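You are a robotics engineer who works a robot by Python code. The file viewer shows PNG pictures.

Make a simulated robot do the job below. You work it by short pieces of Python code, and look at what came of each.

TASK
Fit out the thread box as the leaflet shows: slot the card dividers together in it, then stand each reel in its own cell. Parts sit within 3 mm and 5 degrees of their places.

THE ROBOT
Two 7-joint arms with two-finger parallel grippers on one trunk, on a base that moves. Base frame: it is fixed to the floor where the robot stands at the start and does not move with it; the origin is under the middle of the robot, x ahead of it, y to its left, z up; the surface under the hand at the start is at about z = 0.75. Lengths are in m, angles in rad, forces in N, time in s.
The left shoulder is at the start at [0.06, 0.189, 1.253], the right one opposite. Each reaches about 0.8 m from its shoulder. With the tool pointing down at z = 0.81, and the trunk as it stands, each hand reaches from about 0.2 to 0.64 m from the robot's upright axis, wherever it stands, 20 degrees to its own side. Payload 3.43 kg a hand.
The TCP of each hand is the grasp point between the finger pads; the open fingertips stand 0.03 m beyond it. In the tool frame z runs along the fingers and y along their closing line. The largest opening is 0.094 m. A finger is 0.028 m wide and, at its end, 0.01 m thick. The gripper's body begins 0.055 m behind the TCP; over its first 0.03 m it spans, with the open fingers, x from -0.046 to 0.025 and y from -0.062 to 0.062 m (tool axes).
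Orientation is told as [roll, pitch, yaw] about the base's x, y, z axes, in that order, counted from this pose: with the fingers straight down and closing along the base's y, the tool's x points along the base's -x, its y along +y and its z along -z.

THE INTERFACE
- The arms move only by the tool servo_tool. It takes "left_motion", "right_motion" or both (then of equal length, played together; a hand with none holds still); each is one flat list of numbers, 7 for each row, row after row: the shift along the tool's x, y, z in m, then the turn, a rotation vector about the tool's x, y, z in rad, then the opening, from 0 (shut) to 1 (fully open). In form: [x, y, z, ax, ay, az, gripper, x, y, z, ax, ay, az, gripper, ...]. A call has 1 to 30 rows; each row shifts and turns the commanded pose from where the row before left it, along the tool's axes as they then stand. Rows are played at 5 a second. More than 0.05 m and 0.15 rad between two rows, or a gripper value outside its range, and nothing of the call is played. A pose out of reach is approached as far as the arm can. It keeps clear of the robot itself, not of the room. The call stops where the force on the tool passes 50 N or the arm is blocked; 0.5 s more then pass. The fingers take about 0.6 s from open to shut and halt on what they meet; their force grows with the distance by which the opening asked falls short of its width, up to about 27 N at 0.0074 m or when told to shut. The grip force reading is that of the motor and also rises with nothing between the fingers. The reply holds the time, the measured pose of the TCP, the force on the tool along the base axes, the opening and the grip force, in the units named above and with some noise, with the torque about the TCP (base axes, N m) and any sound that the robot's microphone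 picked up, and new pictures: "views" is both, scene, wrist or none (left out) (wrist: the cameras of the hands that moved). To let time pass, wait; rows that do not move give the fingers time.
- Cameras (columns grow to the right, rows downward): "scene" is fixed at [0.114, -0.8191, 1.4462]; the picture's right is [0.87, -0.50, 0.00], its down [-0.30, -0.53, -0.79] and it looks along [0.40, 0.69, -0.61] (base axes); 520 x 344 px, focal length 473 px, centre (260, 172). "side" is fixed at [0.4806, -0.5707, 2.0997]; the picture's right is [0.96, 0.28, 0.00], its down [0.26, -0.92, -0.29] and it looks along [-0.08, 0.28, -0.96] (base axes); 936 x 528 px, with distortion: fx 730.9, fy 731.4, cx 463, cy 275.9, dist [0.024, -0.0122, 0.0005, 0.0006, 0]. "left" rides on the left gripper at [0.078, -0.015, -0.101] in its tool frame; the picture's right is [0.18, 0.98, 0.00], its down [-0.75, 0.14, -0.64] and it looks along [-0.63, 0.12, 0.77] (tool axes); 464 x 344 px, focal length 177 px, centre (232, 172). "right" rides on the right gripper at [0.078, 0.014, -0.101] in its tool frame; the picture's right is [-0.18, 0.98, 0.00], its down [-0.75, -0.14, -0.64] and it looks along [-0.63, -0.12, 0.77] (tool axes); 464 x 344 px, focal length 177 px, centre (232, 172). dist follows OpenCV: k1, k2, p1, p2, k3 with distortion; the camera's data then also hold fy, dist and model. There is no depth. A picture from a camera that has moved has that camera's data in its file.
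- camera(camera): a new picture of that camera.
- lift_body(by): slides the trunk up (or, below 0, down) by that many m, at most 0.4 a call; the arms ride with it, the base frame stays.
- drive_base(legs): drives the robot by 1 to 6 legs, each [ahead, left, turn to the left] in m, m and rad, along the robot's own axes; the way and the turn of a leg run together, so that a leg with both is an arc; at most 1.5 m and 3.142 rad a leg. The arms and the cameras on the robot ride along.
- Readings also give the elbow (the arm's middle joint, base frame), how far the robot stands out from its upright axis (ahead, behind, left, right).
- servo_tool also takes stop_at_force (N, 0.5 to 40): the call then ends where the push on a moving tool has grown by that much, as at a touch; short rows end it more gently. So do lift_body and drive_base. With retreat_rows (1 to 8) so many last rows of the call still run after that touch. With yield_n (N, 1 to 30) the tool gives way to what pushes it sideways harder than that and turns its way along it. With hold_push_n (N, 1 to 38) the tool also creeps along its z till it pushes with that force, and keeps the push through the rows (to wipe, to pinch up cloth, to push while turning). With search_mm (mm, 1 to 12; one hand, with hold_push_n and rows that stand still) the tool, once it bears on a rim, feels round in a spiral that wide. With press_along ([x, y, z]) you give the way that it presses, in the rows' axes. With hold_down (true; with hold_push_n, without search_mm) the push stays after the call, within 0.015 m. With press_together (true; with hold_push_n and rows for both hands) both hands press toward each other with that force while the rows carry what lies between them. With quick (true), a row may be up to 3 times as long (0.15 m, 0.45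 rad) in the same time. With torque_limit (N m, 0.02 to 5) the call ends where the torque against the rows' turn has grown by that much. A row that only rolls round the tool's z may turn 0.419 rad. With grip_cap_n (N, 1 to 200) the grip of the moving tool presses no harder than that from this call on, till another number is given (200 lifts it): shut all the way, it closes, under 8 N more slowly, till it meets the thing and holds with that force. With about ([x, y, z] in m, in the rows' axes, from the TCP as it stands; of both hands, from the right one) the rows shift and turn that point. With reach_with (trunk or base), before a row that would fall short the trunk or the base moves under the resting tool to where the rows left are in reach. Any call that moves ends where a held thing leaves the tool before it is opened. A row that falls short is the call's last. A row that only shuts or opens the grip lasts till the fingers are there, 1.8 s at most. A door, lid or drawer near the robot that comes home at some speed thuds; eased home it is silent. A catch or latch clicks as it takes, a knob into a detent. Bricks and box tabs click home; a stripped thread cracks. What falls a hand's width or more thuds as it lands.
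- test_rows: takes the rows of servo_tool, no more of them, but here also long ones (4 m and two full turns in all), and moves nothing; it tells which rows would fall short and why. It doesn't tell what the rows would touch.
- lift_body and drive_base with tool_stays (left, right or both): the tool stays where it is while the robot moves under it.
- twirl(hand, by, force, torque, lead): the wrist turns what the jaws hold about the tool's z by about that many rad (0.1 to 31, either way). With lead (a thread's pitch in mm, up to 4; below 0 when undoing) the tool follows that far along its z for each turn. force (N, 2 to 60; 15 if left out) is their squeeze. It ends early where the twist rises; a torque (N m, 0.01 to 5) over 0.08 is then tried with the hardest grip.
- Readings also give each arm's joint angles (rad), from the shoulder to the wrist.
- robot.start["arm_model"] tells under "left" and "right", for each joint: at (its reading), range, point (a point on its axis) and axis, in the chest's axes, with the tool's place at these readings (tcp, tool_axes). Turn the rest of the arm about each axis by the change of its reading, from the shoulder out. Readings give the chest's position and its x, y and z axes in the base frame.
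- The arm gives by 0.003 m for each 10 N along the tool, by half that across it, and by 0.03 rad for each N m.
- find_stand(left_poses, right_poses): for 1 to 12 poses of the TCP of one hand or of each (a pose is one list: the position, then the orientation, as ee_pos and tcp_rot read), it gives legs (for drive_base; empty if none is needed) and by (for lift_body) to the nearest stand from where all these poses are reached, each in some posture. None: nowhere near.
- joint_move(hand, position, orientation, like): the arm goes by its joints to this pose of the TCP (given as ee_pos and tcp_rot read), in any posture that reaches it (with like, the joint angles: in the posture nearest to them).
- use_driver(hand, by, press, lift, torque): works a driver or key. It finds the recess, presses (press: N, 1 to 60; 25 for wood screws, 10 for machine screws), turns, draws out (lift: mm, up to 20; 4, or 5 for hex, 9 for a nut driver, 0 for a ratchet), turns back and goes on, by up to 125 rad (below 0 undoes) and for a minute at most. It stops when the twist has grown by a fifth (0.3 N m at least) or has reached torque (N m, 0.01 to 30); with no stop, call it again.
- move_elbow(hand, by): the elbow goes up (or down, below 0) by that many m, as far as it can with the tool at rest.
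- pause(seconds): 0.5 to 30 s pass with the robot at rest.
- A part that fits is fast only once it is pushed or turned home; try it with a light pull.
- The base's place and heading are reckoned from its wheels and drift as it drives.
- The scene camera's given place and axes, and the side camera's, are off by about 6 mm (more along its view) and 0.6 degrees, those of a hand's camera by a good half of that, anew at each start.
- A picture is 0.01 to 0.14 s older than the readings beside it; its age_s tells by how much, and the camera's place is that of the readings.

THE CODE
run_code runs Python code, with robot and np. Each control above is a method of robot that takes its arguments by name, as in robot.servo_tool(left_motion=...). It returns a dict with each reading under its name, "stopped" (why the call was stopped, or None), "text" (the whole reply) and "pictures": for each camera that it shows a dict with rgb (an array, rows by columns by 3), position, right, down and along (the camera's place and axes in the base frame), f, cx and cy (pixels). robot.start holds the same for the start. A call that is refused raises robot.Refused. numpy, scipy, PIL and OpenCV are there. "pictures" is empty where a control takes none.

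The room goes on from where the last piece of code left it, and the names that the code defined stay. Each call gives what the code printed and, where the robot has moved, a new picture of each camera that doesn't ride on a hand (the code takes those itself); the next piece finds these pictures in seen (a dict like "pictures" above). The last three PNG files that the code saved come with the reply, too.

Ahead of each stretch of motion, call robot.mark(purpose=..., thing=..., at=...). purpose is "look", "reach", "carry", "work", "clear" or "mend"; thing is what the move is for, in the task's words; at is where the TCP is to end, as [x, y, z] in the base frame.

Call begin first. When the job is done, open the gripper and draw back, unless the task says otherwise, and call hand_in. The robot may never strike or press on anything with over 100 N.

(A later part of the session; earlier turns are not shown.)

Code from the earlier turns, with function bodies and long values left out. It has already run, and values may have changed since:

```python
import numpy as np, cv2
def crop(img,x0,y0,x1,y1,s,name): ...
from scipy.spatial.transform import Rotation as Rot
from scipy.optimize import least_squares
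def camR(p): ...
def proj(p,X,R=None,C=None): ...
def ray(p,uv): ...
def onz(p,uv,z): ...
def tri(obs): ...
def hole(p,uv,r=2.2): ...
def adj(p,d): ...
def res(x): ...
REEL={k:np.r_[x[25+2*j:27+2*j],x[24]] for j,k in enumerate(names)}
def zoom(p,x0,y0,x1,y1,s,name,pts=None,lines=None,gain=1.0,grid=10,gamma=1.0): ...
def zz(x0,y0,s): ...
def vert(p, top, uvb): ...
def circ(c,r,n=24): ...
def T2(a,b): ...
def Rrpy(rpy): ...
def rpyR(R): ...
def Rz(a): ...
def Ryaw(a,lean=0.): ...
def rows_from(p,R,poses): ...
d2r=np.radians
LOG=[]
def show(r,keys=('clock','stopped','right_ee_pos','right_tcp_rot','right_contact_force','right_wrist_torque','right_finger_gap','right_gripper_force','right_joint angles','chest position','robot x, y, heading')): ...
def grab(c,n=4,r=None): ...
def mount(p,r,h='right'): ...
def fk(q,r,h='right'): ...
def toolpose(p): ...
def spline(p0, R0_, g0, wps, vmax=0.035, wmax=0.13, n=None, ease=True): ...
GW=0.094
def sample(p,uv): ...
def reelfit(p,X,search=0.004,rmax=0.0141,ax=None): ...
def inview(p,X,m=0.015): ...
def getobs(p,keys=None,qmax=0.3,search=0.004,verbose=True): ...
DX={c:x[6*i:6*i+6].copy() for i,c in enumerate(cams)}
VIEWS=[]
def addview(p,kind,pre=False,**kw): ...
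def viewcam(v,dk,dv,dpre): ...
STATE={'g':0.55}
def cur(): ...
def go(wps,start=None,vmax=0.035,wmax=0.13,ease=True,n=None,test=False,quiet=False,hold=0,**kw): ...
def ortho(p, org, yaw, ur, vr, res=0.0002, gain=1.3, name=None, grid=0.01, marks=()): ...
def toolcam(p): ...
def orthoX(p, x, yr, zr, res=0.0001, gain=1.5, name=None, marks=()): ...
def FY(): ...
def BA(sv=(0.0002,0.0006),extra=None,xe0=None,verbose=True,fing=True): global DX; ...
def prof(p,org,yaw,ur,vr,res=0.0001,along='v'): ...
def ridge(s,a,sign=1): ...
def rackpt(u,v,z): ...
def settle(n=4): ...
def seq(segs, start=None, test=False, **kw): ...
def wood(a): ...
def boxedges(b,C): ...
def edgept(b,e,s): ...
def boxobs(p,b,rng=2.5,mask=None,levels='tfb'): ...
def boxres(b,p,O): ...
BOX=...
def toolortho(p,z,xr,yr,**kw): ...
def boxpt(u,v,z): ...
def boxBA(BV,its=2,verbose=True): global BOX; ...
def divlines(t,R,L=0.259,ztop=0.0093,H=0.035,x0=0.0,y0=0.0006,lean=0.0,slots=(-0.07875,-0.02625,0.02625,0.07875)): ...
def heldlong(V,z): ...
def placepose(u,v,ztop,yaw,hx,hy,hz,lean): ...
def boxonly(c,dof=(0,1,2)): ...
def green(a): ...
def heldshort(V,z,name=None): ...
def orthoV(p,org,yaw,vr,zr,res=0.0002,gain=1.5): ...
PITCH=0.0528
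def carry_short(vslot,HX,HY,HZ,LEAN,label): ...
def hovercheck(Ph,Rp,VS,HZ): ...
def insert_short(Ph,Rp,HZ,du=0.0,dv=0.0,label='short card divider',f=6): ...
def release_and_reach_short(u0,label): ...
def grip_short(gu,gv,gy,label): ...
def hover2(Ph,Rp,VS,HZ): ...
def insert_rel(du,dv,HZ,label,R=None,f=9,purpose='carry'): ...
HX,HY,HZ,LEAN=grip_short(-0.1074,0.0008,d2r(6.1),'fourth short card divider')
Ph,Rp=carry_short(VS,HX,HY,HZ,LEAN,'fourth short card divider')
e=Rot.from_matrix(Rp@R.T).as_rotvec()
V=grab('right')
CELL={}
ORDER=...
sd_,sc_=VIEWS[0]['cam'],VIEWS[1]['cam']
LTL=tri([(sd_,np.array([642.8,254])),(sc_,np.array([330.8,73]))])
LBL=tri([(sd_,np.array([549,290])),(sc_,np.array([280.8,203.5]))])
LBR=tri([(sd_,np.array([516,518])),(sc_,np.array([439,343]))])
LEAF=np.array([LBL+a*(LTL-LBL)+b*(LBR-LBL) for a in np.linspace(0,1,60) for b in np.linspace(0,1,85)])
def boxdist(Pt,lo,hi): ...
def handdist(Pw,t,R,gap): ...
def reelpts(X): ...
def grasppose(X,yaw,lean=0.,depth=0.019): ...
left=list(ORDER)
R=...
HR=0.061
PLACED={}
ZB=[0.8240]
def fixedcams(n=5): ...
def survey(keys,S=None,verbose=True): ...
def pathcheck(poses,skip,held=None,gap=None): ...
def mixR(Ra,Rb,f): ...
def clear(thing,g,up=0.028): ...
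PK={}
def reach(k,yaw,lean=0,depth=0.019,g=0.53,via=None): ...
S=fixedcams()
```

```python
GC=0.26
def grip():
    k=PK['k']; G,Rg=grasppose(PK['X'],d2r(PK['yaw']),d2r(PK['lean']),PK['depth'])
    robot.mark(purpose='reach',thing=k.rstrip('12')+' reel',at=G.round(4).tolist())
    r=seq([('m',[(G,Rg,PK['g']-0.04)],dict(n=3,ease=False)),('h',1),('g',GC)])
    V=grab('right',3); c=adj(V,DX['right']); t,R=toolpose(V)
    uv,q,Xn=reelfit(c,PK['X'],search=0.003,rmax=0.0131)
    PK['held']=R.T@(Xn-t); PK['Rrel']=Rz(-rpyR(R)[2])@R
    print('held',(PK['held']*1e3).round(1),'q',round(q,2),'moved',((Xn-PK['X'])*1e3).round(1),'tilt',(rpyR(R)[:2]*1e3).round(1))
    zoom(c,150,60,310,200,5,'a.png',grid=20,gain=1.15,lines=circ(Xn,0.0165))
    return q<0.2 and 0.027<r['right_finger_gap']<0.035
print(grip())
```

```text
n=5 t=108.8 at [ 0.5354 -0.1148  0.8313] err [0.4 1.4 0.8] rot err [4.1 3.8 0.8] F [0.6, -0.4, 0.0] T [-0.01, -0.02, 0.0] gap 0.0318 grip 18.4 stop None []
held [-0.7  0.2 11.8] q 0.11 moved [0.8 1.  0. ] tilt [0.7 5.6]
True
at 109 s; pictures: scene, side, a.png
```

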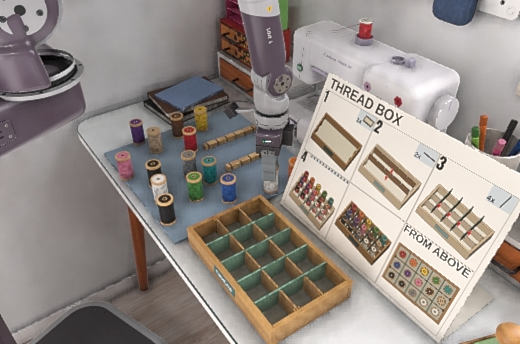

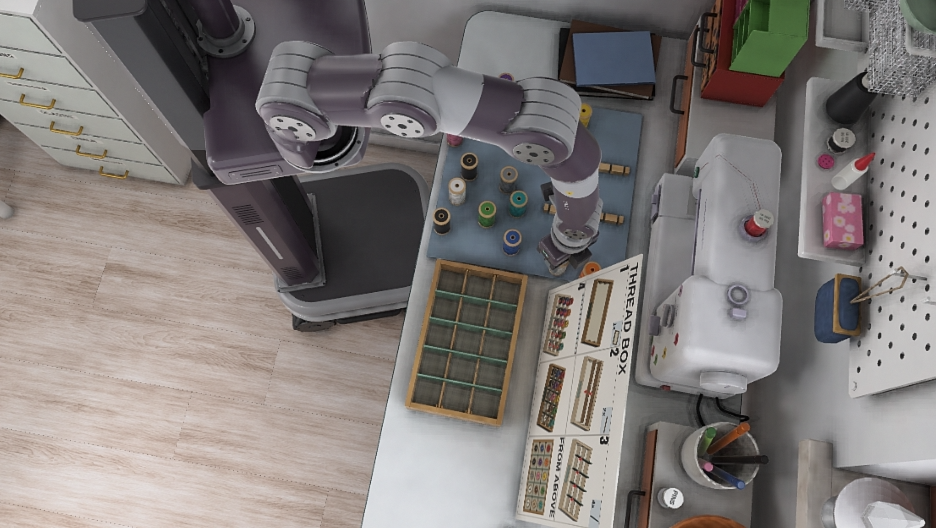

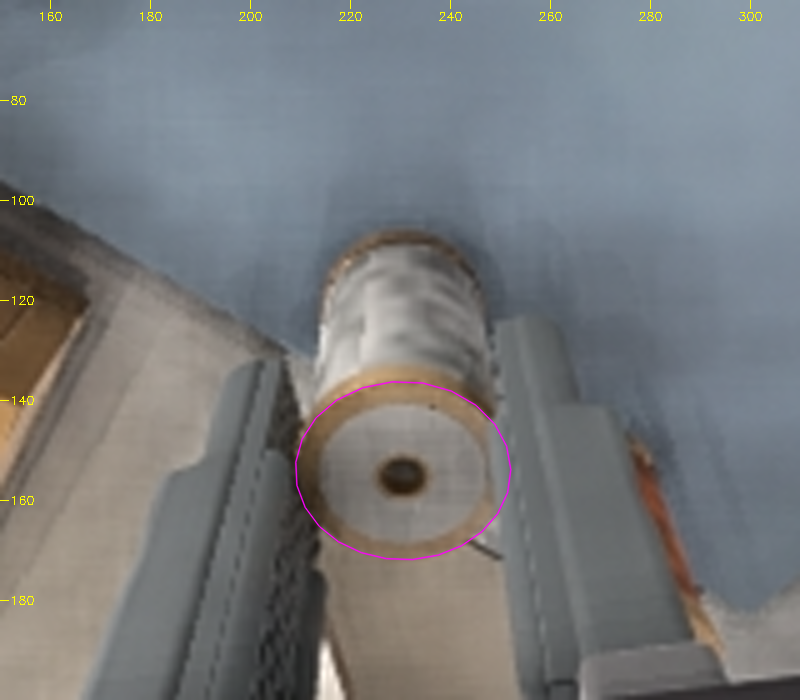

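```python
BIAS=np.array([0.0,-0.0003])
def celltarget(k,z): return boxpt(CELL[k][0]+BIAS[0],CELL[k][1]+BIAS[1],z)
def visible(C,X,reels,t,R,gap):
    s=np.linspace(0.02,0.97,60)[:,None]; Pn=X+(C-X)*s
    for Y in reels:
        if ((np.hypot(*(Pn-Y)[:,:2].T)<0.020)&(Pn[:,2]<Y[2]+0.003)&(Pn[:,2]>Y[2]-HR)).any(): return False
    Pt=(Pn-t)@R
    if ((np.abs(Pt[:,0])<0.018)&(np.abs(Pt[:,1])<gap/2+0.023)&(np.abs(Pt[:,1])>gap/2-0.004)&(Pt[:,2]<0.034)).any(): return False
    if ((np.abs(Pt[:,0])<0.027)&(np.abs(Pt[:,1])<0.066)&(Pt[:,2]<-0.05)).any(): return False
    return True
def refine(V,Xheld,gap=0.032):
    c=adj(V,DX['right']); t,R=toolpose(V); C=c['position']
    reels=[X for k,X in REEL.items() if k!=PK['k']]+[Xheld]
    O=[o for o in boxobs(c,BOX,rng=2.5,levels='t') if visible(C,edgept(BOX,o[0],np.array([o[1]]))[0],reels,t,R,gap)]
    RO={}
    for k,X in REEL.items():
        if k==PK['k'] or (k not in PLACED and np.linalg.norm(X-t)>0.2) or not inview(c,X): continue
        if not all(visible(C,X+d,[Y for Y in reels if Y is not X],t,R,gap) for d in np.array([[.012,0,.001],[-.012,0,.001],[0,.012,.001],[0,-.012,.001]])): continue
        uv,q,Xn=reelfit(c,X,search=0.002)
        if q<0.12 and np.linalg.norm(Xn-X)<0.004: RO[k]=uv
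    def mv(d):
        q=dict(c); Q=Rot.from_rotvec(d[3:]).as_matrix(); q['position']=t+Q@(C-t)+d[:3]; q['right'],q['down'],q['along']=(Q@camR(c)).T; return q
    def f(d):
        q=mv(d); r=[d/[.0012,.0012,.001,.003,.003,.004]]
        if O: r.append(boxres(BOX,q,O)/1.0)
        for k,uv in RO.items(): r.append((proj(q,REEL[k])-uv)/0.5)
        return np.concatenate(r)
    s=least_squares(f,np.zeros(6),loss='soft_l1',x_scale=1e-3); d=s.x
    print('refine',(d*1e3).round(1),'edges',{e[:3]:sum(o[0]==e for o in O) for e in set(o[0] for o in O)},'reels',list(RO))
    Q=Rot.from_rotvec(d[3:]).as_matrix()
    return mv(d),t+d[:3],Q@R
def incell(X,k): return (Rz(-BOX[2])@(X-celltarget(k,X[2])))[:2]
def carry(yaw=-40,via=None,above=0.005):
    k=PK['k']; t,R=cur(); Rp=Rz(d2r(yaw))@PK['Rrel']; P0=celltarget(k,ZB[-1])-Rp@PK['held']
    robot.mark(purpose='carry',thing=k.rstrip('12')+' reel',at=P0.round(4).tolist())
    d=P0-t; d[2]=0; L=np.linalg.norm(d); e=d/L; zc=t[2]+0.094; g=STATE['g']
    w=[(t+[0,0,0.03],R,g),(t+[0,0,0.064],R,g),(np.r_[(t+e*min(0.025,L*.2))[:2],zc-0.005],mixR(R,Rp,0.1),g),(np.r_[(t+d/2)[:2] if via is None else via,zc],mixR(R,Rp,0.55),g),(np.r_[(P0-e*min(0.022,L*.2))[:2],zc-0.004],mixR(R,Rp,0.97),g),(P0+[0,0,0.062],Rp,g),(P0+[0,0,0.035],Rp,g),(P0+[0,0,above],Rp,g)]
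    pathcheck([(t,R,g)]+spline(t,R,g,w,vmax=0.038),skip=(k,),held=PK['held'],gap=0.032)
    r=seq([('m',w,dict(vmax=0.038))],test=True)
    print('joints',r['right_joint angles'])
    return look()
def look(name='a.png'):
    k=PK['k']; V=settle(3); t,R=toolpose(V); Xh=t+R@PK['held']
    c,t2,R2=refine(V,Xh); X0=t2+R2@PK['held']
    uv,q,Xn=reelfit(c,X0,search=0.002,rmax=0.0131); off=incell(Xn,k)
    print(k,'off cell',(off*1e3).round(1),'slip',((Xn-X0)*1e3).round(1),'q',round(q,2),'z top',round(Xn[2],4),'gap',LOG[-1]['right_finger_gap'])
    PK.update(off=off,ztop=Xn[2],Xtop=Xn)
    T=celltarget(k,0.797)
    zoom(c,80,20,380,230,3,name,grid=20,gain=1.15,lines=circ(Xn,0.0165)+[(boxpt(CELL[k][0]+a*.0264,CELL[k][1]+b*.0264,.797),boxpt(CELL[k][0]-b*.0264,CELL[k][1]+a*.0264,.797),(0,255,255)) for a,b in[(1,1),(-1,1),(-1,-1),(1,-1)]])
    return q<0.2 and np.linalg.norm(Xn-X0)<0.002 and np.linalg.norm(off)<0.006 and 0.027<LOG[-1]['right_finger_gap']<0.035
print(carry(above=0.006))
```

```text
clearance mm: hand-reels 21 hand-leaflet 19 held-reels 27
n=14 t=112.1 at [ 0.3663 -0.4144  0.8436] err [-0.6  0.6  1.8] rot err [-6.4 -2.3  1.3] F [-1.6, -0.5, -0.2] T [0.02, -0.02, 0.02] gap 0.0317 grip 26.4 stop None []
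joints [1.318, 1.082, 0.356, 1.637, -0.044, 0.063, -0.124]
refine [ 1.5 -0.4 -0.4 -0.9  0.6 -1.1] edges {(0, -1, 'in'): 18, (0, 1, 'out'): 10, (1, -1, 'out'): 1} reels []
white2 off cell [ 0.9 -0.2] slip [ 0. -0.  0.] q 0.04 z top 0.8312 gap 0.0317
True
at 113 s; pictures: scene, side, a.png
```

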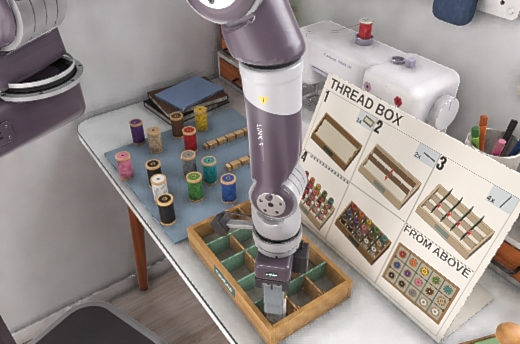

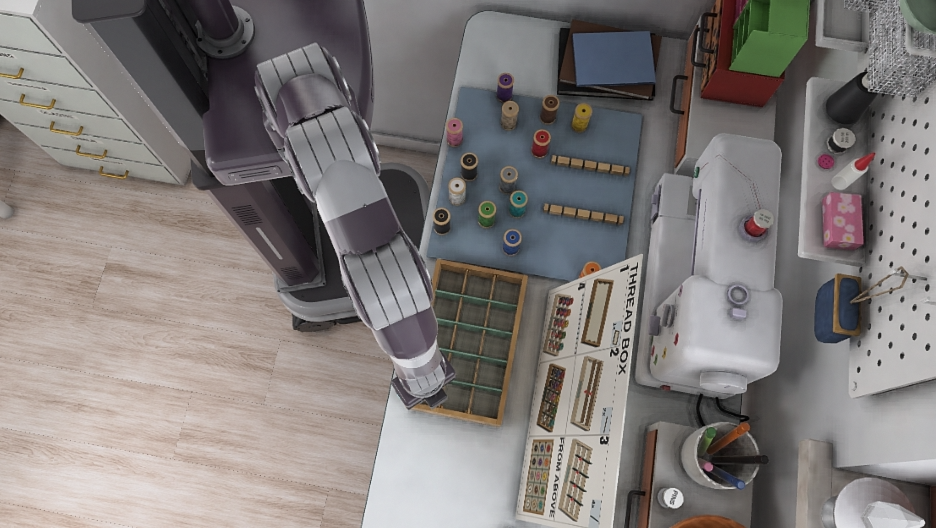

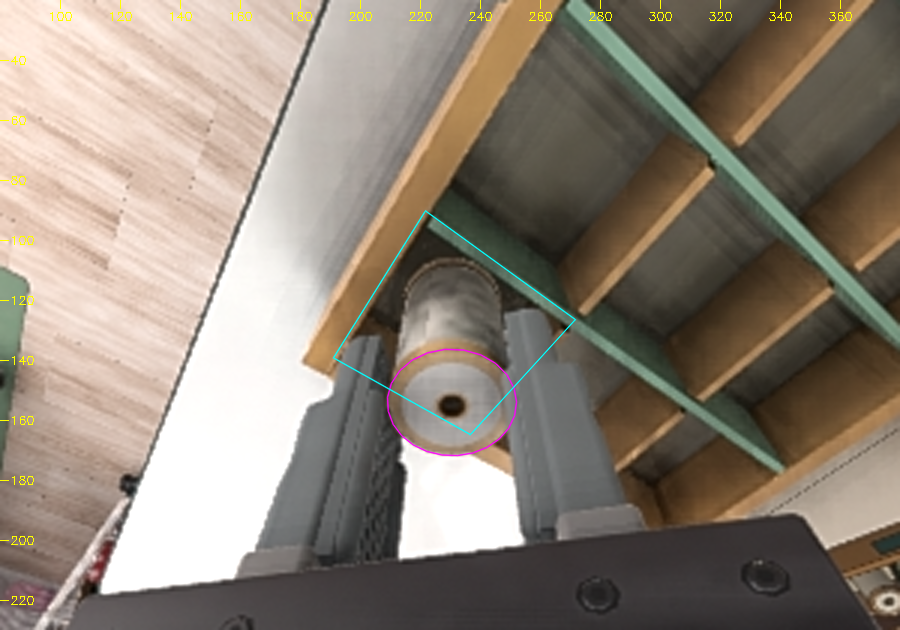

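```python
ZG=0.7972
def greenv(c,v0,u,hw=0.003):
    vs,a=prof(c,np.r_[BOX[:2],ZG],BOX[2],(u-hw,u+hw),(v0-0.0065,v0+0.0065),along='u')
    g=a[:,1]; i=np.argmax(g[35:-35])+35
    if green(a)[i]<14: return None
    out=[]
    for side in(-1,1):
        seg=g[i::side][:36]; lo=seg.min(); th=(g[i]+lo)/2
        if g[i]-lo<20: return None
        j=np.argmax(seg<th); f=(seg[j-1]-th)/(seg[j-1]-seg[j]); out.append(vs[i]+side*(j-1+f)*0.0001)
    if not 0.002<out[1]-out[0]<0.0048: return None
    return np.mean(out)
US=np.array([-0.068,-0.056,-0.044,-0.036,-0.016,-0.006,0.006,0.016,0.036,0.044,0.056,0.068])
GV=[]
for v0 in np.array([-1.5,-.5,.5,1.5])*PITCH-0.001:
    vv=[(u,greenv(S['side'],v0,u)) for u in US]; vv=np.array([q for q in vv if q[1] is not None]); GV.append(np.polyfit(vv[:,0],vv[:,1],1)); print(len(vv),(GV[-1]*1e3).round(1))
def refine(V,Xheld,gap=0.032):
    c=adj(V,DX['right']); t,R=toolpose(V); C=c['position']
    reels=[X for k,X in REEL.items() if k!=PK['k']]+[Xheld]
    O=[o for o in boxobs(c,BOX,rng=2.5,levels='t') if visible(C,edgept(BOX,o[0],np.array([o[1]]))[0],reels,t,R,gap)]
    GO=[]
    for gl in GV:
        for u in US:
            X=boxpt(u,np.polyval(gl,u),ZG)
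            if inview(c,X,0.007) and all(visible(C,boxpt(u,np.polyval(gl,u)+dv_,ZG),reels,t,R,gap) for dv_ in(-0.004,0.004)):
                vv=greenv(c,np.polyval(gl,u),u)
                if vv is not None: GO.append((gl,proj(c,boxpt(u,vv,ZG))))
    RO={}
    for k,X in REEL.items():
        if k==PK['k'] or (k not in PLACED and np.linalg.norm(X-t)>0.2) or not inview(c,X): continue
        if not all(visible(C,X+d,[Y for Y in reels if Y is not X],t,R,gap) for d in np.array([[.012,0,.001],[-.012,0,.001],[0,.012,.001],[0,-.012,.001]])): continue
        uv,q,Xn=reelfit(c,X,search=0.002)
        if q<0.12 and np.linalg.norm(Xn-X)<0.004: RO[k]=uv
    def mv(d):
        q=dict(c); Q=Rot.from_rotvec(d[3:]).as_matrix(); q['position']=t+Q@(C-t)+d[:3]; q['right'],q['down'],q['along']=(Q@camR(c)).T; return q
    def gres(q):
        r=[]
        for gl,uv in GO:
            b=Rz(-BOX[2])@(onz(q,uv,ZG)-np.r_[BOX[:2],0]); r.append(b[1]-np.polyval(gl,b[0]))
        return np.array(r)
    def f(d):
        q=mv(d); r=[d/[.0012,.0012,.001,.003,.003,.004]]
        if O: r.append(boxres(BOX,q,O)/1.0)
        if GO: r.append(gres(q)/0.001)
        for k,uv in RO.items(): r.append((proj(q,REEL[k])-uv)/0.5)
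        return np.concatenate(r)
    s=least_squares(f,np.zeros(6),loss='soft_l1',x_scale=1e-3); d=s.x
    print('refine',(d*1e3).round(1),'wall pts',len(O),'green',len(GO),(np.std(gres(mv(d)))*1e3).round(2) if GO else '','reels',list(RO))
    Q=Rot.from_rotvec(d[3:]).as_matrix()
    return mv(d),t+d[:3],Q@R
def look(name='a.png',wait=True):
    k=PK['k']; V=settle(3) if wait else grab('right',3); t,R=toolpose(V); Xh=t+R@PK['held']
    c,t2,R2=refine(V,Xh); X0=t2+R2@PK['held']
    uv,q,Xn=reelfit(c,X0,search=0.002,rmax=0.0131); off=incell(Xn,k)
    print(k,'off cell',(off*1e3).round(1),'slip',((Xn-X0)*1e3).round(1),'q',round(q,2),'z top',round(Xn[2],4),'gap',LOG[-1]['right_finger_gap'])
    PK.update(off=off,ztop=Xn[2],Xtop=Xn)
    zoom(c,80,20,380,230,3,name,grid=20,gain=1.15,lines=circ(Xn,0.0165)+[(boxpt(CELL[k][0]+a*.0264,CELL[k][1]+b*.0264,.797),boxpt(CELL[k][0]-b*.0264,CELL[k][1]+a*.0264,.797),(0,255,255)) for a,b in[(1,1),(-1,1),(-1,-1),(1,-1)]])
    return q<0.2 and np.linalg.norm(Xn-X0)<0.002 and np.linalg.norm(off)<0.006 and 0.027<LOG[-1]['right_finger_gap']<0.035
assert look(wait=False)
def setdown(extra=0.004):
    k=PK['k']; t,R=cur(); g=STATE['g']; d=-Rz(BOX[2])@np.r_[PK['off'],0]; dz=PK['ztop']-ZB[-1]
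    robot.mark(purpose='carry',thing=k.rstrip('12')+' reel',at=(t+d-[0,0,dz]).round(4).tolist())
    r=seq([('m',[(t+d-[0,0,max(dz-0.003,0)*0.7],R,g)],dict(n=1)),('m',[(t+d-[0,0,dz+extra],R,g)],dict(n=4,ease=False))],stop_at_force=3)
    ok=look('b.png',wait=False); PK['touched']=r['stopped'] is not None
    return ok and PK['touched']
print(setdown(extra=0.007))
```

```text
12 [  5.9 -80.4]
12 [  1.6 -27.6]
12 [-1.3 25.5]
11 [ 1.5 78. ]
refine [ 1.5 -1.  -0.7 -1.2 -0.1 -2. ] wall pts 30 green 24 0.16 reels []
white2 off cell [ 0.9 -0.8] slip [0. 0. 0.] q 0.04 z top 0.8309 gap 0.0317
n=5 t=114.1 at [ 0.3645 -0.4167  0.8336] err [-0.8 -2.7  4.2] rot err [-2.  -0.7 -1.7] F [0.8, 0.2, -0.4] T [0.0, 0.04, -0.04] gap 0.0317 grip 26.4 stop stopped in row 5 (right hand): the force on the tool changed by as much as was asked; the commanded pose now lies on the row's line, as far along as the tool got []
refine [ 2.   1.1 -0.4 -0.5  0.4  0.3] wall pts 30 green 21 0.07 reels []
white2 off cell [-0.5 -0.6] slip [-0. -0.  0.] q 0.04 z top 0.8214 gap 0.0317
True
at 114 s; pictures: scene, side, a.png, b.png
```

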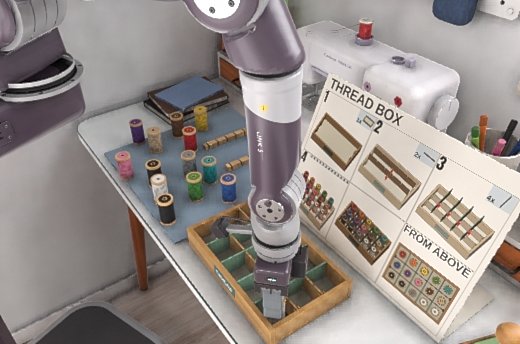

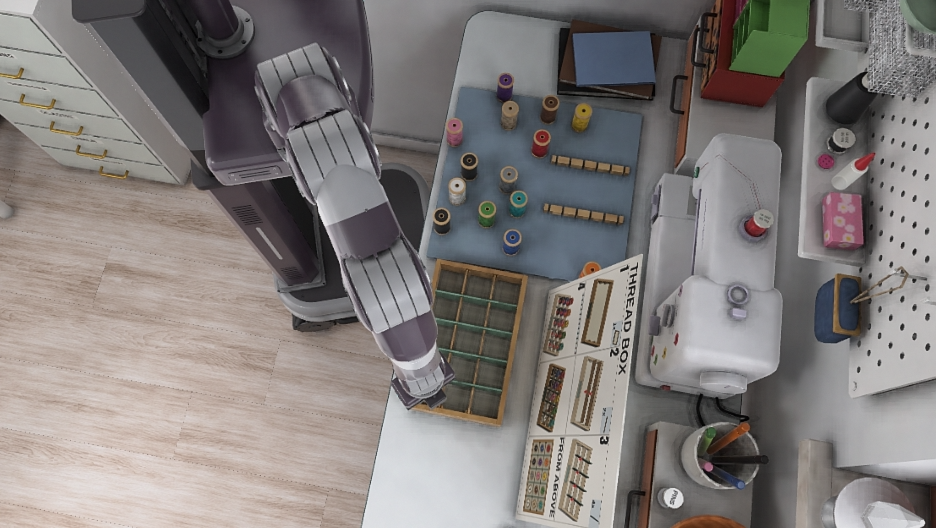

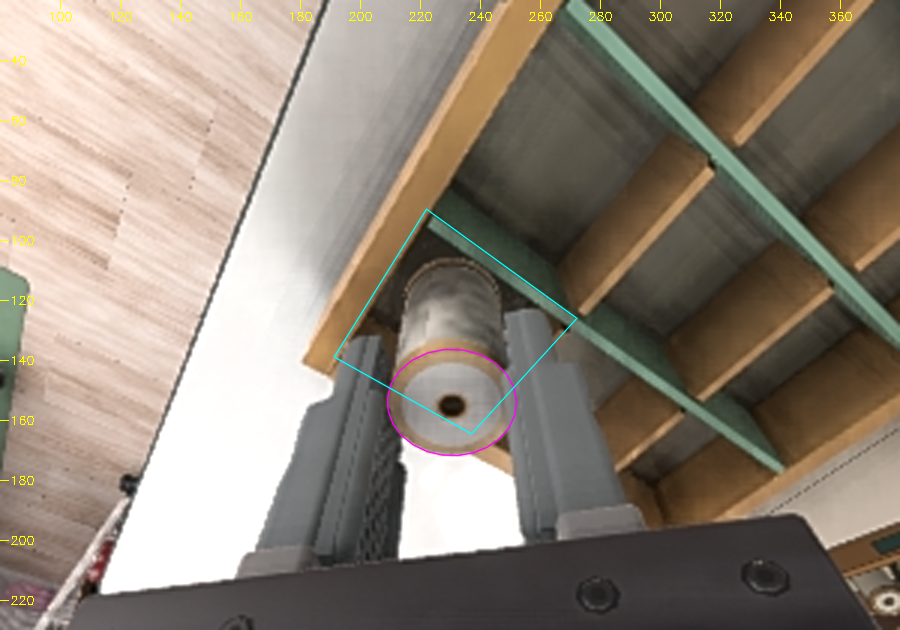

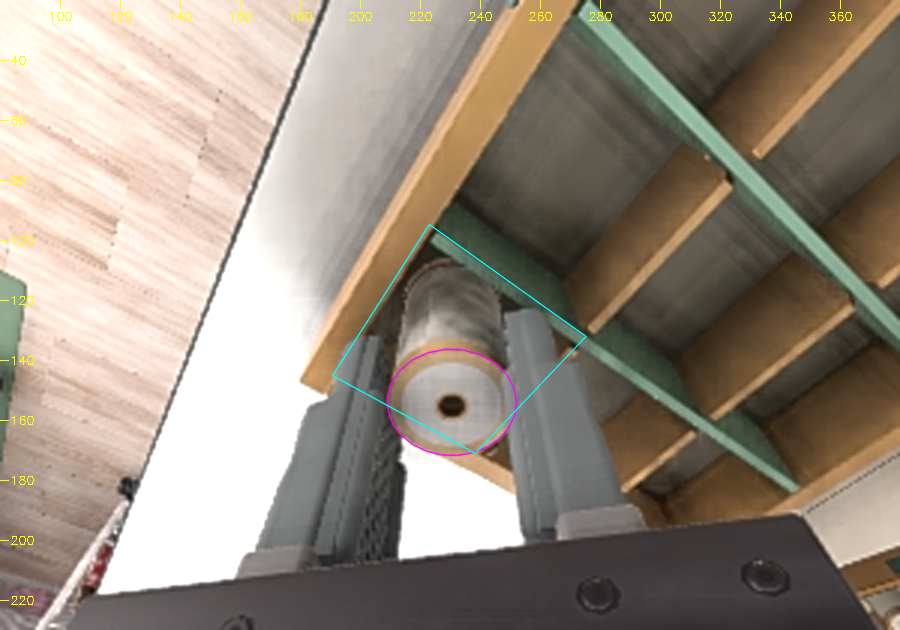

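```python
ZB.append(0.8217)
def letgo():
    k=PK['k']; clear(k.rstrip('12')+' reel',0.42,0.026)
    REEL[k]=np.r_[PK['Xtop'][:2],ZB[-1]]; PLACED[k]=None
def checkplaced(S=None,name='b.png'):
    S=S or fixedcams(); out=[]
    for k in PLACED:
        uv,q,Xn=reelfit(S['side'],REEL[k],search=0.002)
        if q<0.12 and np.linalg.norm(Xn-REEL[k])<0.004:
            REEL[k]=Xn; PLACED[k]=(Rz(-BOX[2])@(Xn-boxpt(*CELL[k],Xn[2])))[:2]
        out.append('%s %s%s'%(k,None if PLACED[k] is None else (PLACED[k]*1e3).round(1),'' if q<0.12 else '(hidden)'))
    print('placed:','; '.join(out))
    ortho(S['side'],np.r_[BOX[:2],ZB[-1]],BOX[2],(-0.095,0.095),(-0.145,0.145),res=0.0004,name=name,gain=1.3,marks=[(*CELL[k],0.003) for k in CELL])
    return S
letgo()
ok=reach('orange',-92,lean=-25,depth=0.014,g=0.53,via=(0.455,-0.19))
print(ok)
S=checkplaced(); 
uv1=reelfit(S['side'],REEL['white2'])[0];uv2=reelfit(S['scene'],REEL['white2'])[0]; print('white2 by both',tri([(S['side'],uv1),(S['scene'],uv2)]))
zoom(S['scene'],220,60,360,220,6,'c.png')
```

```text
n=3 t=115.1 at [ 0.3674 -0.4143  0.8596] err [2.8 2.4 0. ] rot err [1.4 0.  0.7] F [0.0, -0.3, -0.8] T [0.02, 0.02, 0.03] gap 0.0396 grip 0.1 stop None []
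clearance mm: hand-reels 14 hand-leaflet 0 held-reels 999
Traceback (most recent call last):
  File "code56", line 17, in <module>
    ok=reach('orange',-92,lean=-25,depth=0.014,g=0.53,via=(0.455,-0.19))
  File "code52", line 39, in reach
    pathcheck([(t,R,g0)]+spline(t,R,g0,w,vmax=0.042),skip=())
    ~~~~~~~~~^^^^^^^^^^^^^^^^^^^^^^^^^^^^^^^^^^^^^^^^^^^^^^^^
  File "code52", line 25, in pathcheck
    assert dm[0]>0.003 and dm[1]>0.008 and dm[2]>0.008
           ^^^^^^^^^^^^^^^^^^^^^^^^^^^^^^^^^^^^^^^^^^^
AssertionError
at 115 s; pictures: scene, side
```

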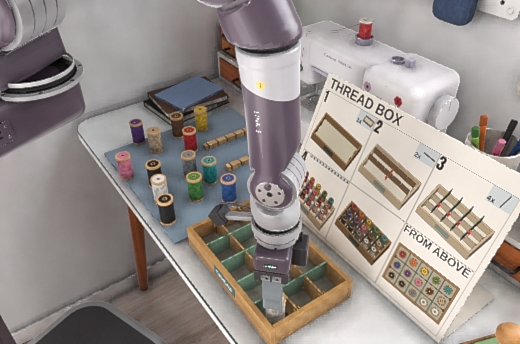

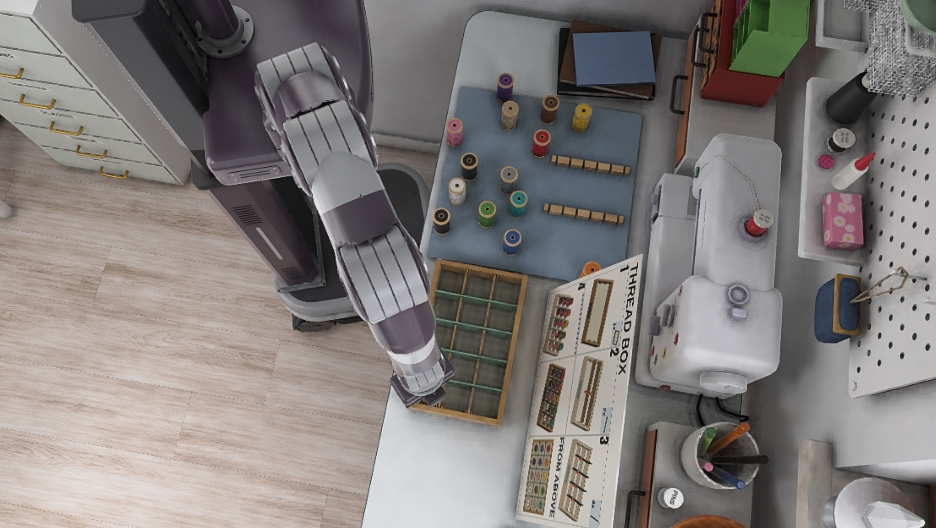

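```python
def reach(k,yaw,lean=0,depth=0.019,g=0.53,custom=None):
    t,R=cur(); G,Rg=grasppose(REEL[k],d2r(yaw),d2r(lean),depth); H=G+[0,0,0.031]
    PK.clear(); PK.update(k=k,yaw=yaw,lean=lean,depth=depth,g=g)
    d=H-t; d[2]=0; L=np.linalg.norm(d); e=d/L; zc=max(0.888,H[2]+0.02); g0=STATE['g']
    w=[(np.r_[(t+e*min(0.02,L*.15))[:2],max(t[2]+0.012,zc-0.010)],mixR(R,Rg,0.08),g0),(np.r_[(t+d*0.5)[:2],zc+0.002],mixR(R,Rg,0.6),(g0+g)/2),(np.r_[(H-e*min(0.018,L*.15))[:2],zc-0.007],mixR(R,Rg,0.97),g),(H,Rg,g)]
    if custom: w=[w[0]]+[(np.array(p_),mixR(R,Rg,f_),g) for p_,f_ in custom]+[w[-1]]
    pathcheck([(t,R,g0)]+spline(t,R,g0,w,vmax=0.042),skip=())
    robot.mark(purpose='reach',thing=k.rstrip('12')+' reel',at=G.round(4).tolist())
    r=seq([('m',w,dict(vmax=0.042))],test=True)
    V=grab('right',3); c=adj(V,DX['right']); uv,q,Xn=reelfit(c,REEL[k],search=0.005)
    print(k,'seen at',((Xn-REEL[k])*1e3).round(1),'q',round(q,2),'joints',r['right_joint angles'])
    zoom(c,80,20,380,230,3,'a.png',grid=20,gain=1.15,lines=circ(Xn,0.0165))
    PK.update(X=Xn,q=q); return q<0.2 and np.linalg.norm(Xn-REEL[k])<0.005
def letgo():
    k=PK['k']; clear(k.rstrip('12')+' reel',0.44,0.026)
    REEL[k]=np.r_[PK['Xtop'][:2],ZB[-1]]; PLACED[k]=None
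G,Rg=grasppose(REEL['orange'],d2r(-92),d2r(-25),0.014); print(G)
ok=reach('orange',-92,lean=-25,depth=0.014,g=0.53,custom=[((0.435,-0.23,0.892),0.5),((0.52,-0.118,0.888),0.92),((G[0]-0.015,G[1]+0.006,0.878),1.0)])
print(ok)
S=checkplaced(); 
uv1=reelfit(S['side'],REEL['white2'])[0];uv2=reelfit(S['scene'],REEL['white2'])[0]; print('white2 by both',tri([(S['side'],uv1),(S['scene'],uv2)]))
zoom(S['scene'],220,60,360,220,6,'c.png')
```

```text
[ 0.59568184 -0.11251675  0.83333273]
clearance mm: hand-reels 13 hand-leaflet 20 held-reels 999
n=12 t=118.0 at [ 0.5953 -0.1141  0.8633] err [-0.3 -1.6 -1.1] rot err [ 2.5  3.4 -1.2] F [0.5, -0.2, 0.3] T [0.01, -0.01, 0.03] gap 0.0496 grip 0.1 stop None []
orange seen at [0.7 0.9 0. ] q 0.02 joints [0.206, 1.094, 0.778, 0.616, -0.56, 0.864, 2.267]
True
placed: white2 [-0.6 -1.4]
white2 by both [ 0.367076   -0.41650056  0.82210018]
at 118 s; pictures: scene, side, a.png, b.png, c.png
```

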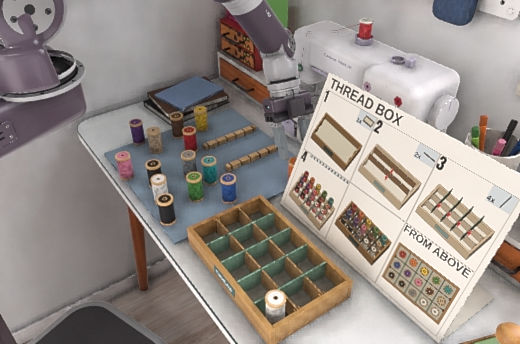

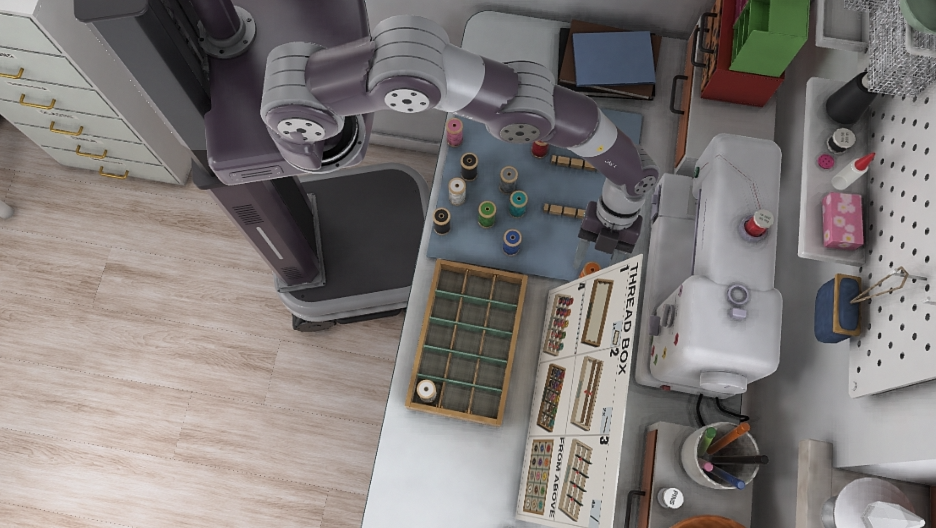

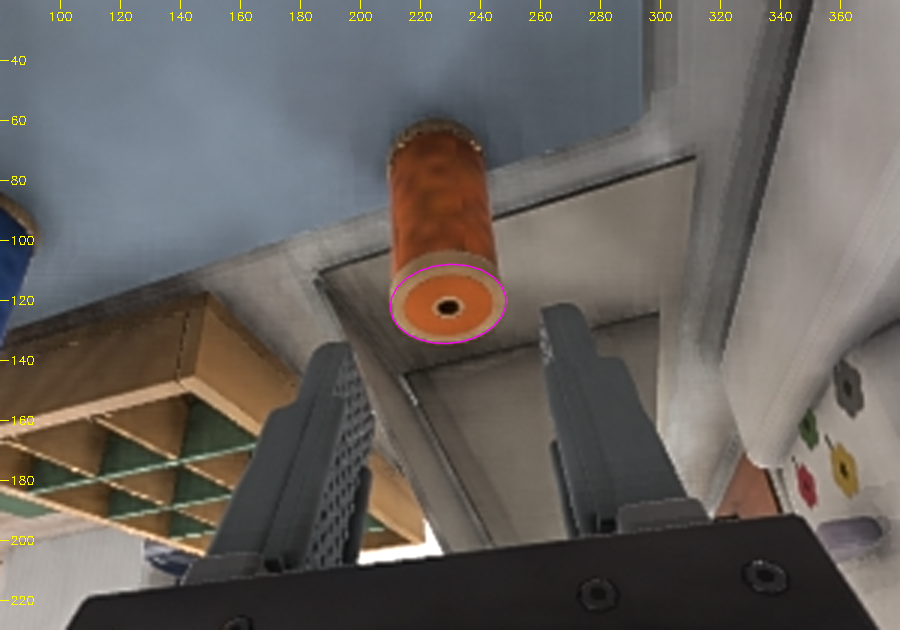

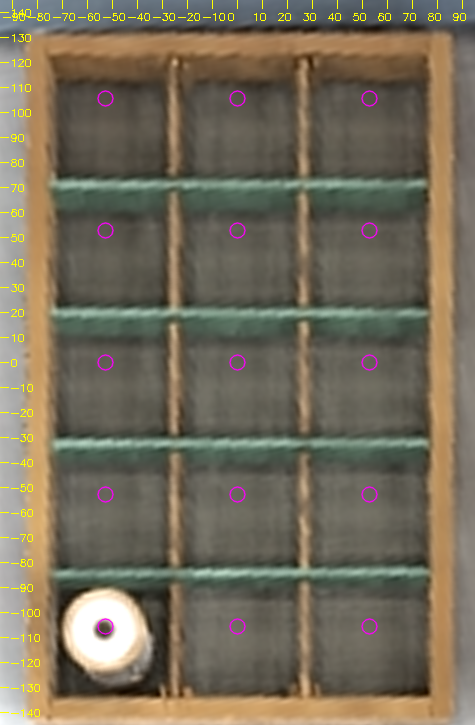

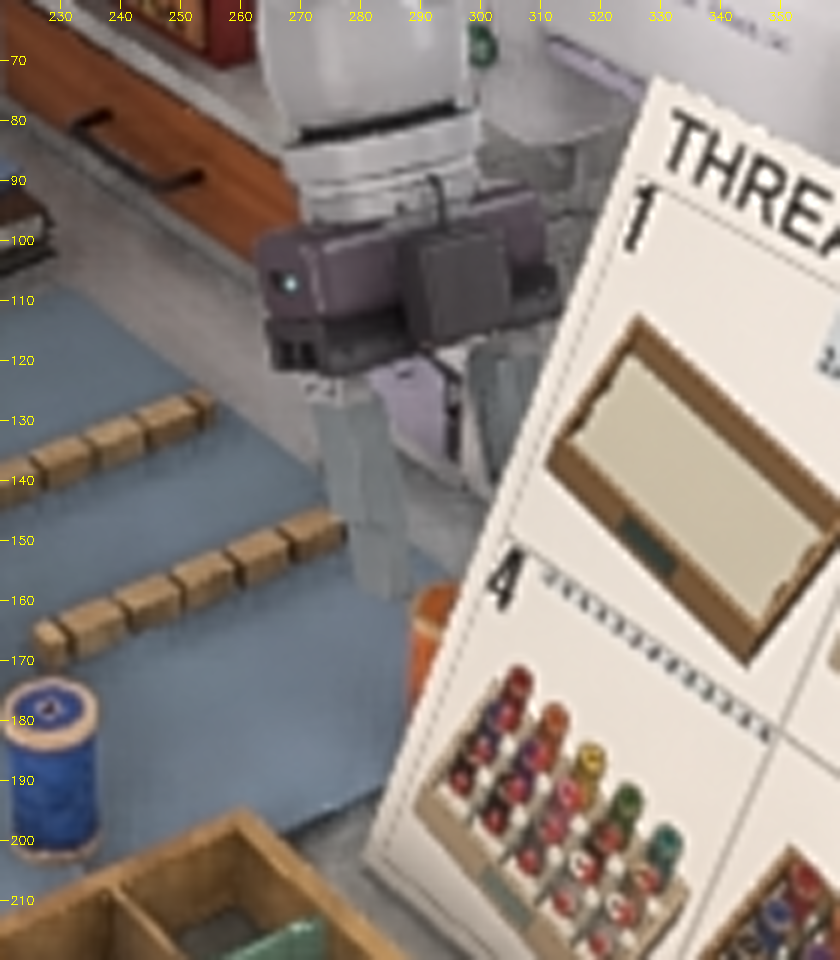

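```python
ZB.append(0.8220); BIAS=np.array([0.0,0.0])
def carry(yaw=-40,custom=None,above=0.0045):
    k=PK['k']; t,R=cur(); Rp=Rz(d2r(yaw))@PK['Rrel']; P0=celltarget(k,ZB[-1])-Rp@PK['held']
    d=P0-t; d[2]=0; L=np.linalg.norm(d); e=d/L; zc=t[2]+0.090; g=STATE['g']
    mid=[(np.r_[(t+e*min(0.025,L*.2))[:2],zc-0.005],mixR(R,Rp,0.1),g),(np.r_[(t+d/2)[:2],zc],mixR(R,Rp,0.55),g),(np.r_[(P0-e*min(0.022,L*.2))[:2],zc-0.004],mixR(R,Rp,0.97),g)]
    if custom:
        y0=rpyR(R)[2]; mid=[(np.r_[p_,zc+dz_],Rz(y0+(d2r(yaw)-y0)*f_)@PK['Rrel'],g) for p_,dz_,f_ in custom]
    w=[(t+[0,0,0.03],R,g),(t+[0,0,0.062],R,g)]+mid+[(P0+[0,0,0.062],Rp,g),(P0+[0,0,0.035],Rp,g),(P0+[0,0,above],Rp,g)]
    ps=[(t,R,g)]+spline(t,R,g,w,vmax=0.038)
    pathcheck(ps,skip=(k,),held=PK['held'],gap=0.032)
    dl=min(np.linalg.norm(LEAF-(p_+R_@PK['held']-[0,0,dz_]),axis=1).min() for p_,R_,_ in ps for dz_ in(0,.03,.06))-0.0165; assert dl>0.012,dl
    robot.mark(purpose='carry',thing=k.rstrip('12')+' reel',at=P0.round(4).tolist())
    r=seq([('m',w,dict(vmax=0.038))],test=True)
    print('joints',r['right_joint angles'])
    return look()
assert grip()
t,R=cur()
print(carry(yaw=-40,custom=[((t[0]-0.025,t[1]+0.003),-0.008,0.0),((0.505,-0.135),-0.002,0.3),((0.458,-0.215),-0.006,0.92)]))
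```

```text
n=5 t=119.6 at [ 0.5961 -0.1113  0.8332] err [-0.3  0.3 -0.2] rot err [-2.7 -0.9 -2. ] F [-0.2, 0.0, 0.6] T [0.0, -0.03, -0.02] gap 0.0315 grip 18.4 stop None []
held [-1.6  0.5 15.9] q 0.18 moved [0.  1.8 0. ] tilt [   1.1 -439. ]
clearance mm: hand-reels 71 hand-leaflet 21 held-reels 53
n=14 t=122.9 at [ 0.4527 -0.2446  0.8402] err [ 0.2 -1.3  0.1] rot err [ 2.2 -3.3 -1.5] F [0.4, -0.1, 0.0] T [-0.02, 0.03, 0.0] gap 0.0312 grip 26.2 stop None []
joints [0.632, 0.414, 1.637, 0.986, -2.499, 0.353, 3.007]
refine [-0.2  0.5  0.7 -1.5 -0.4 -1. ] wall pts 33 green 32 0.11 reels ['white2']
orange off cell [ 0.3 -0.8] slip [ 0.2 -0.3  0. ] q 0.09 z top 0.8271 gap 0.0312
True
at 123 s; pictures: scene, side, a.png
```

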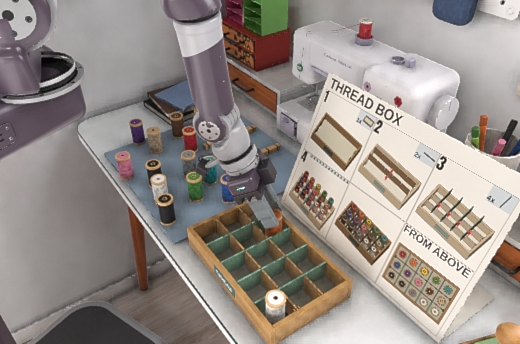

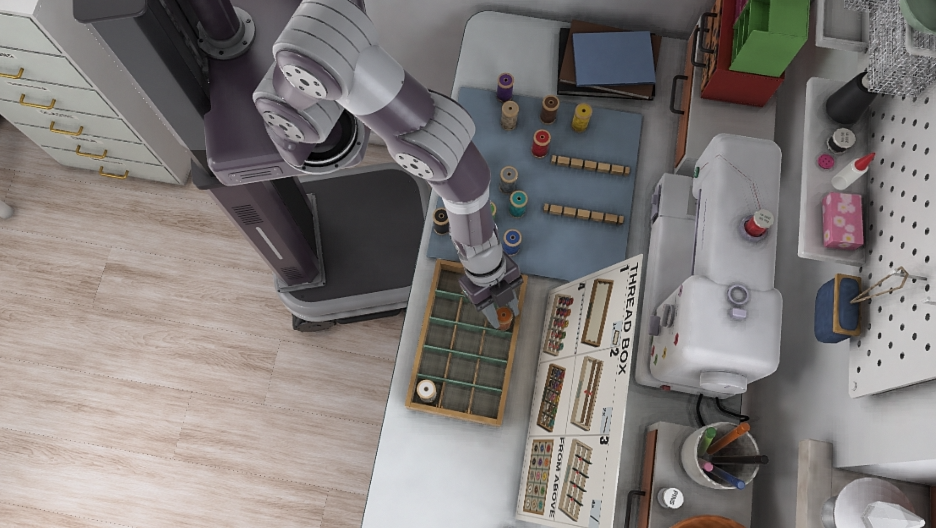

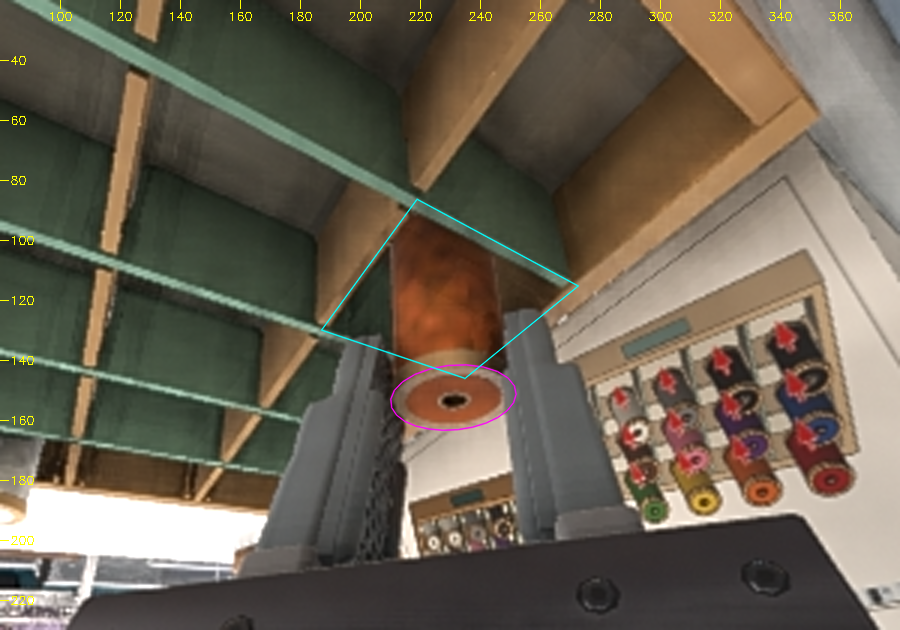

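```python
print(setdown())
print(LOG[-1]['right_joint angles'])
S=fixedcams()
uv,q,Xn=reelfit(S['side'],np.r_[PK['Xtop'][:2],ZB[-1]],search=0.003,rmax=0.0101); print('side',q,incell(Xn,'orange')*1e3)
ortho(S['side'],boxpt(*CELL['orange'],ZB[-1]),BOX[2],(-0.04,0.04),(-0.04,0.04),res=0.0001,name='c.png',gain=1.4,marks=[(0,0,0.003),(0,0,0.0165)]);
```

```text
n=5 t=124.8 at [ 0.452  -0.2431  0.8376] err [-0.5  0.3  6.6] rot err [-0.8  1.2 -0.3] F [0.1, 0.0, 0.3] T [-0.03, -0.01, 0.0] gap 0.0312 grip 26.3 stop stopped in row 5 (right hand): the force on the tool changed by as much as was asked; the commanded pose now lies on the row's line, as far along as the tool got []
refine [ 0.8  0.7 -0.9  0.1 -1.5 -1.2] wall pts 34 green 29 0.11 reels ['white2']
orange off cell [0.4 0.5] slip [ 0.2 -0.3  0. ] q 0.08 z top 0.823 gap 0.0312
True
[0.627, 0.433, 1.639, 0.967, -2.496, 0.354, 3.011]
side 0.17529626777967958 [ 2.4008246  -1.88200998]
at 125 s; pictures: scene, side, b.png, c.png
```

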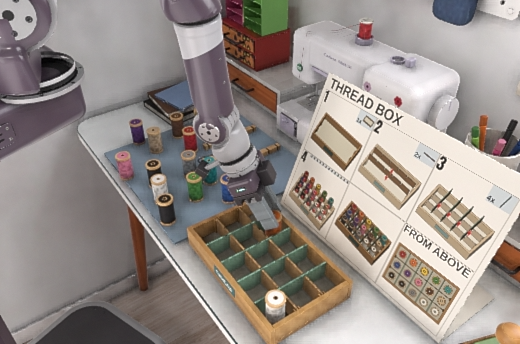

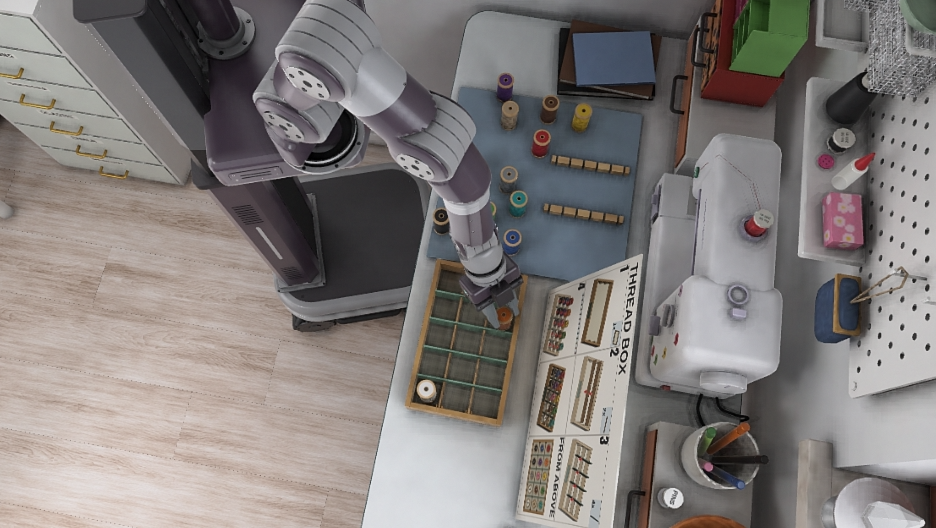

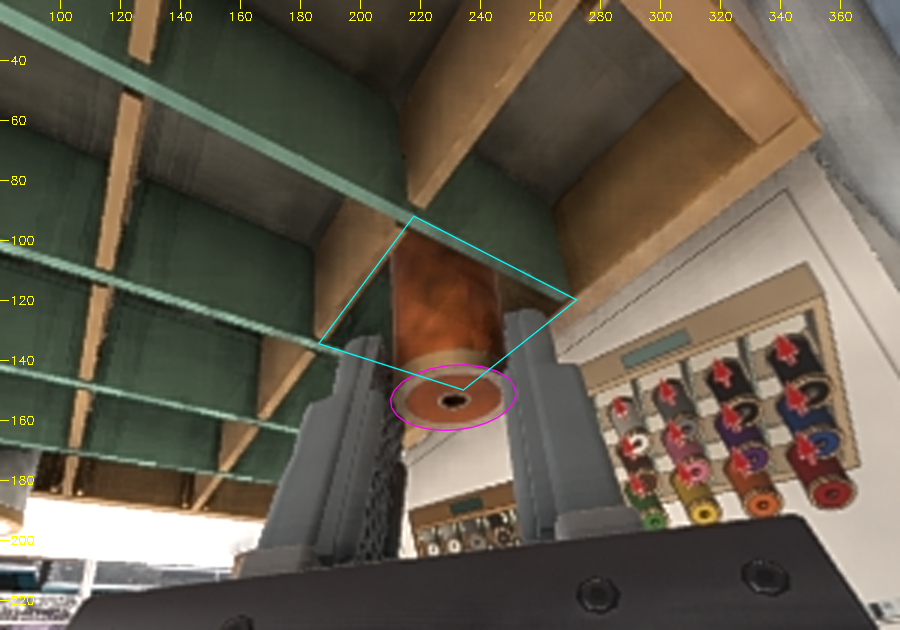

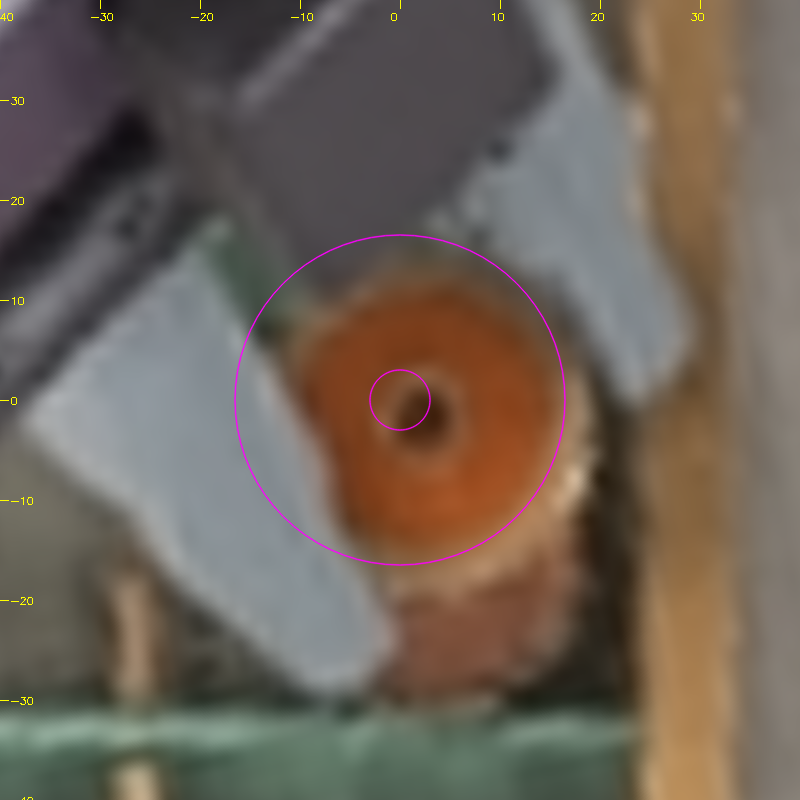

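```python
def nudge(off):
    k=PK['k']; t,R=cur(); g=STATE['g']; d=-Rz(BOX[2])@np.r_[off,0]
    robot.mark(purpose='carry',thing=k.rstrip('12')+' reel',at=(t+d).round(4).tolist())
    return seq([('m',[(t+d*0.3+[0,0,0.0025],R,g)],dict(n=1)),('m',[(t+d+[0,0,0.002],R,g)],dict(n=1)),('m',[(t+d-[0,0,0.005],R,g)],dict(n=3,ease=False))],stop_at_force=3)
nudge(np.array([0.0023,-0.0017]))
S=fixedcams()
uv,q,Xn=reelfit(S['side'],celltarget('orange',ZB[-1]),search=0.003,rmax=0.0091); print('side',q,incell(Xn,'orange')*1e3)
ortho(S['side'],boxpt(*CELL['orange'],ZB[-1]),BOX[2],(-0.04,0.04),(-0.04,0.04),res=0.0001,name='c.png',gain=1.4,marks=[(0,0,0.003),(0,0,0.0165)]);
look('b.png',wait=False)
```

```text
n=5 t=126.3 at [ 0.4504 -0.2407  0.8347] err [0.9 0.9 2.2] rot err [ 1.4 -1.   0.8] F [0.2, -0.7, 0.7] T [0.0, 0.01, 0.01] gap 0.0312 grip 26.7 stop stopped in row 5 (right hand): the force on the tool changed by as much as was asked; the commanded pose now lies on the row's line, as far along as the tool got []
side 0.1659283839098637 [0.08575546 0.48364213]
refine [-0.2  0.1  1.7 -4.5 -1.1 -1.8] wall pts 47 green 22 0.22 reels []
orange off cell [-1.9  2.6] slip [ 0.2 -0.3  0. ] q 0.08 z top 0.8228 gap 0.0312
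at 126 s; pictures: scene, side, c.png, b.png
```

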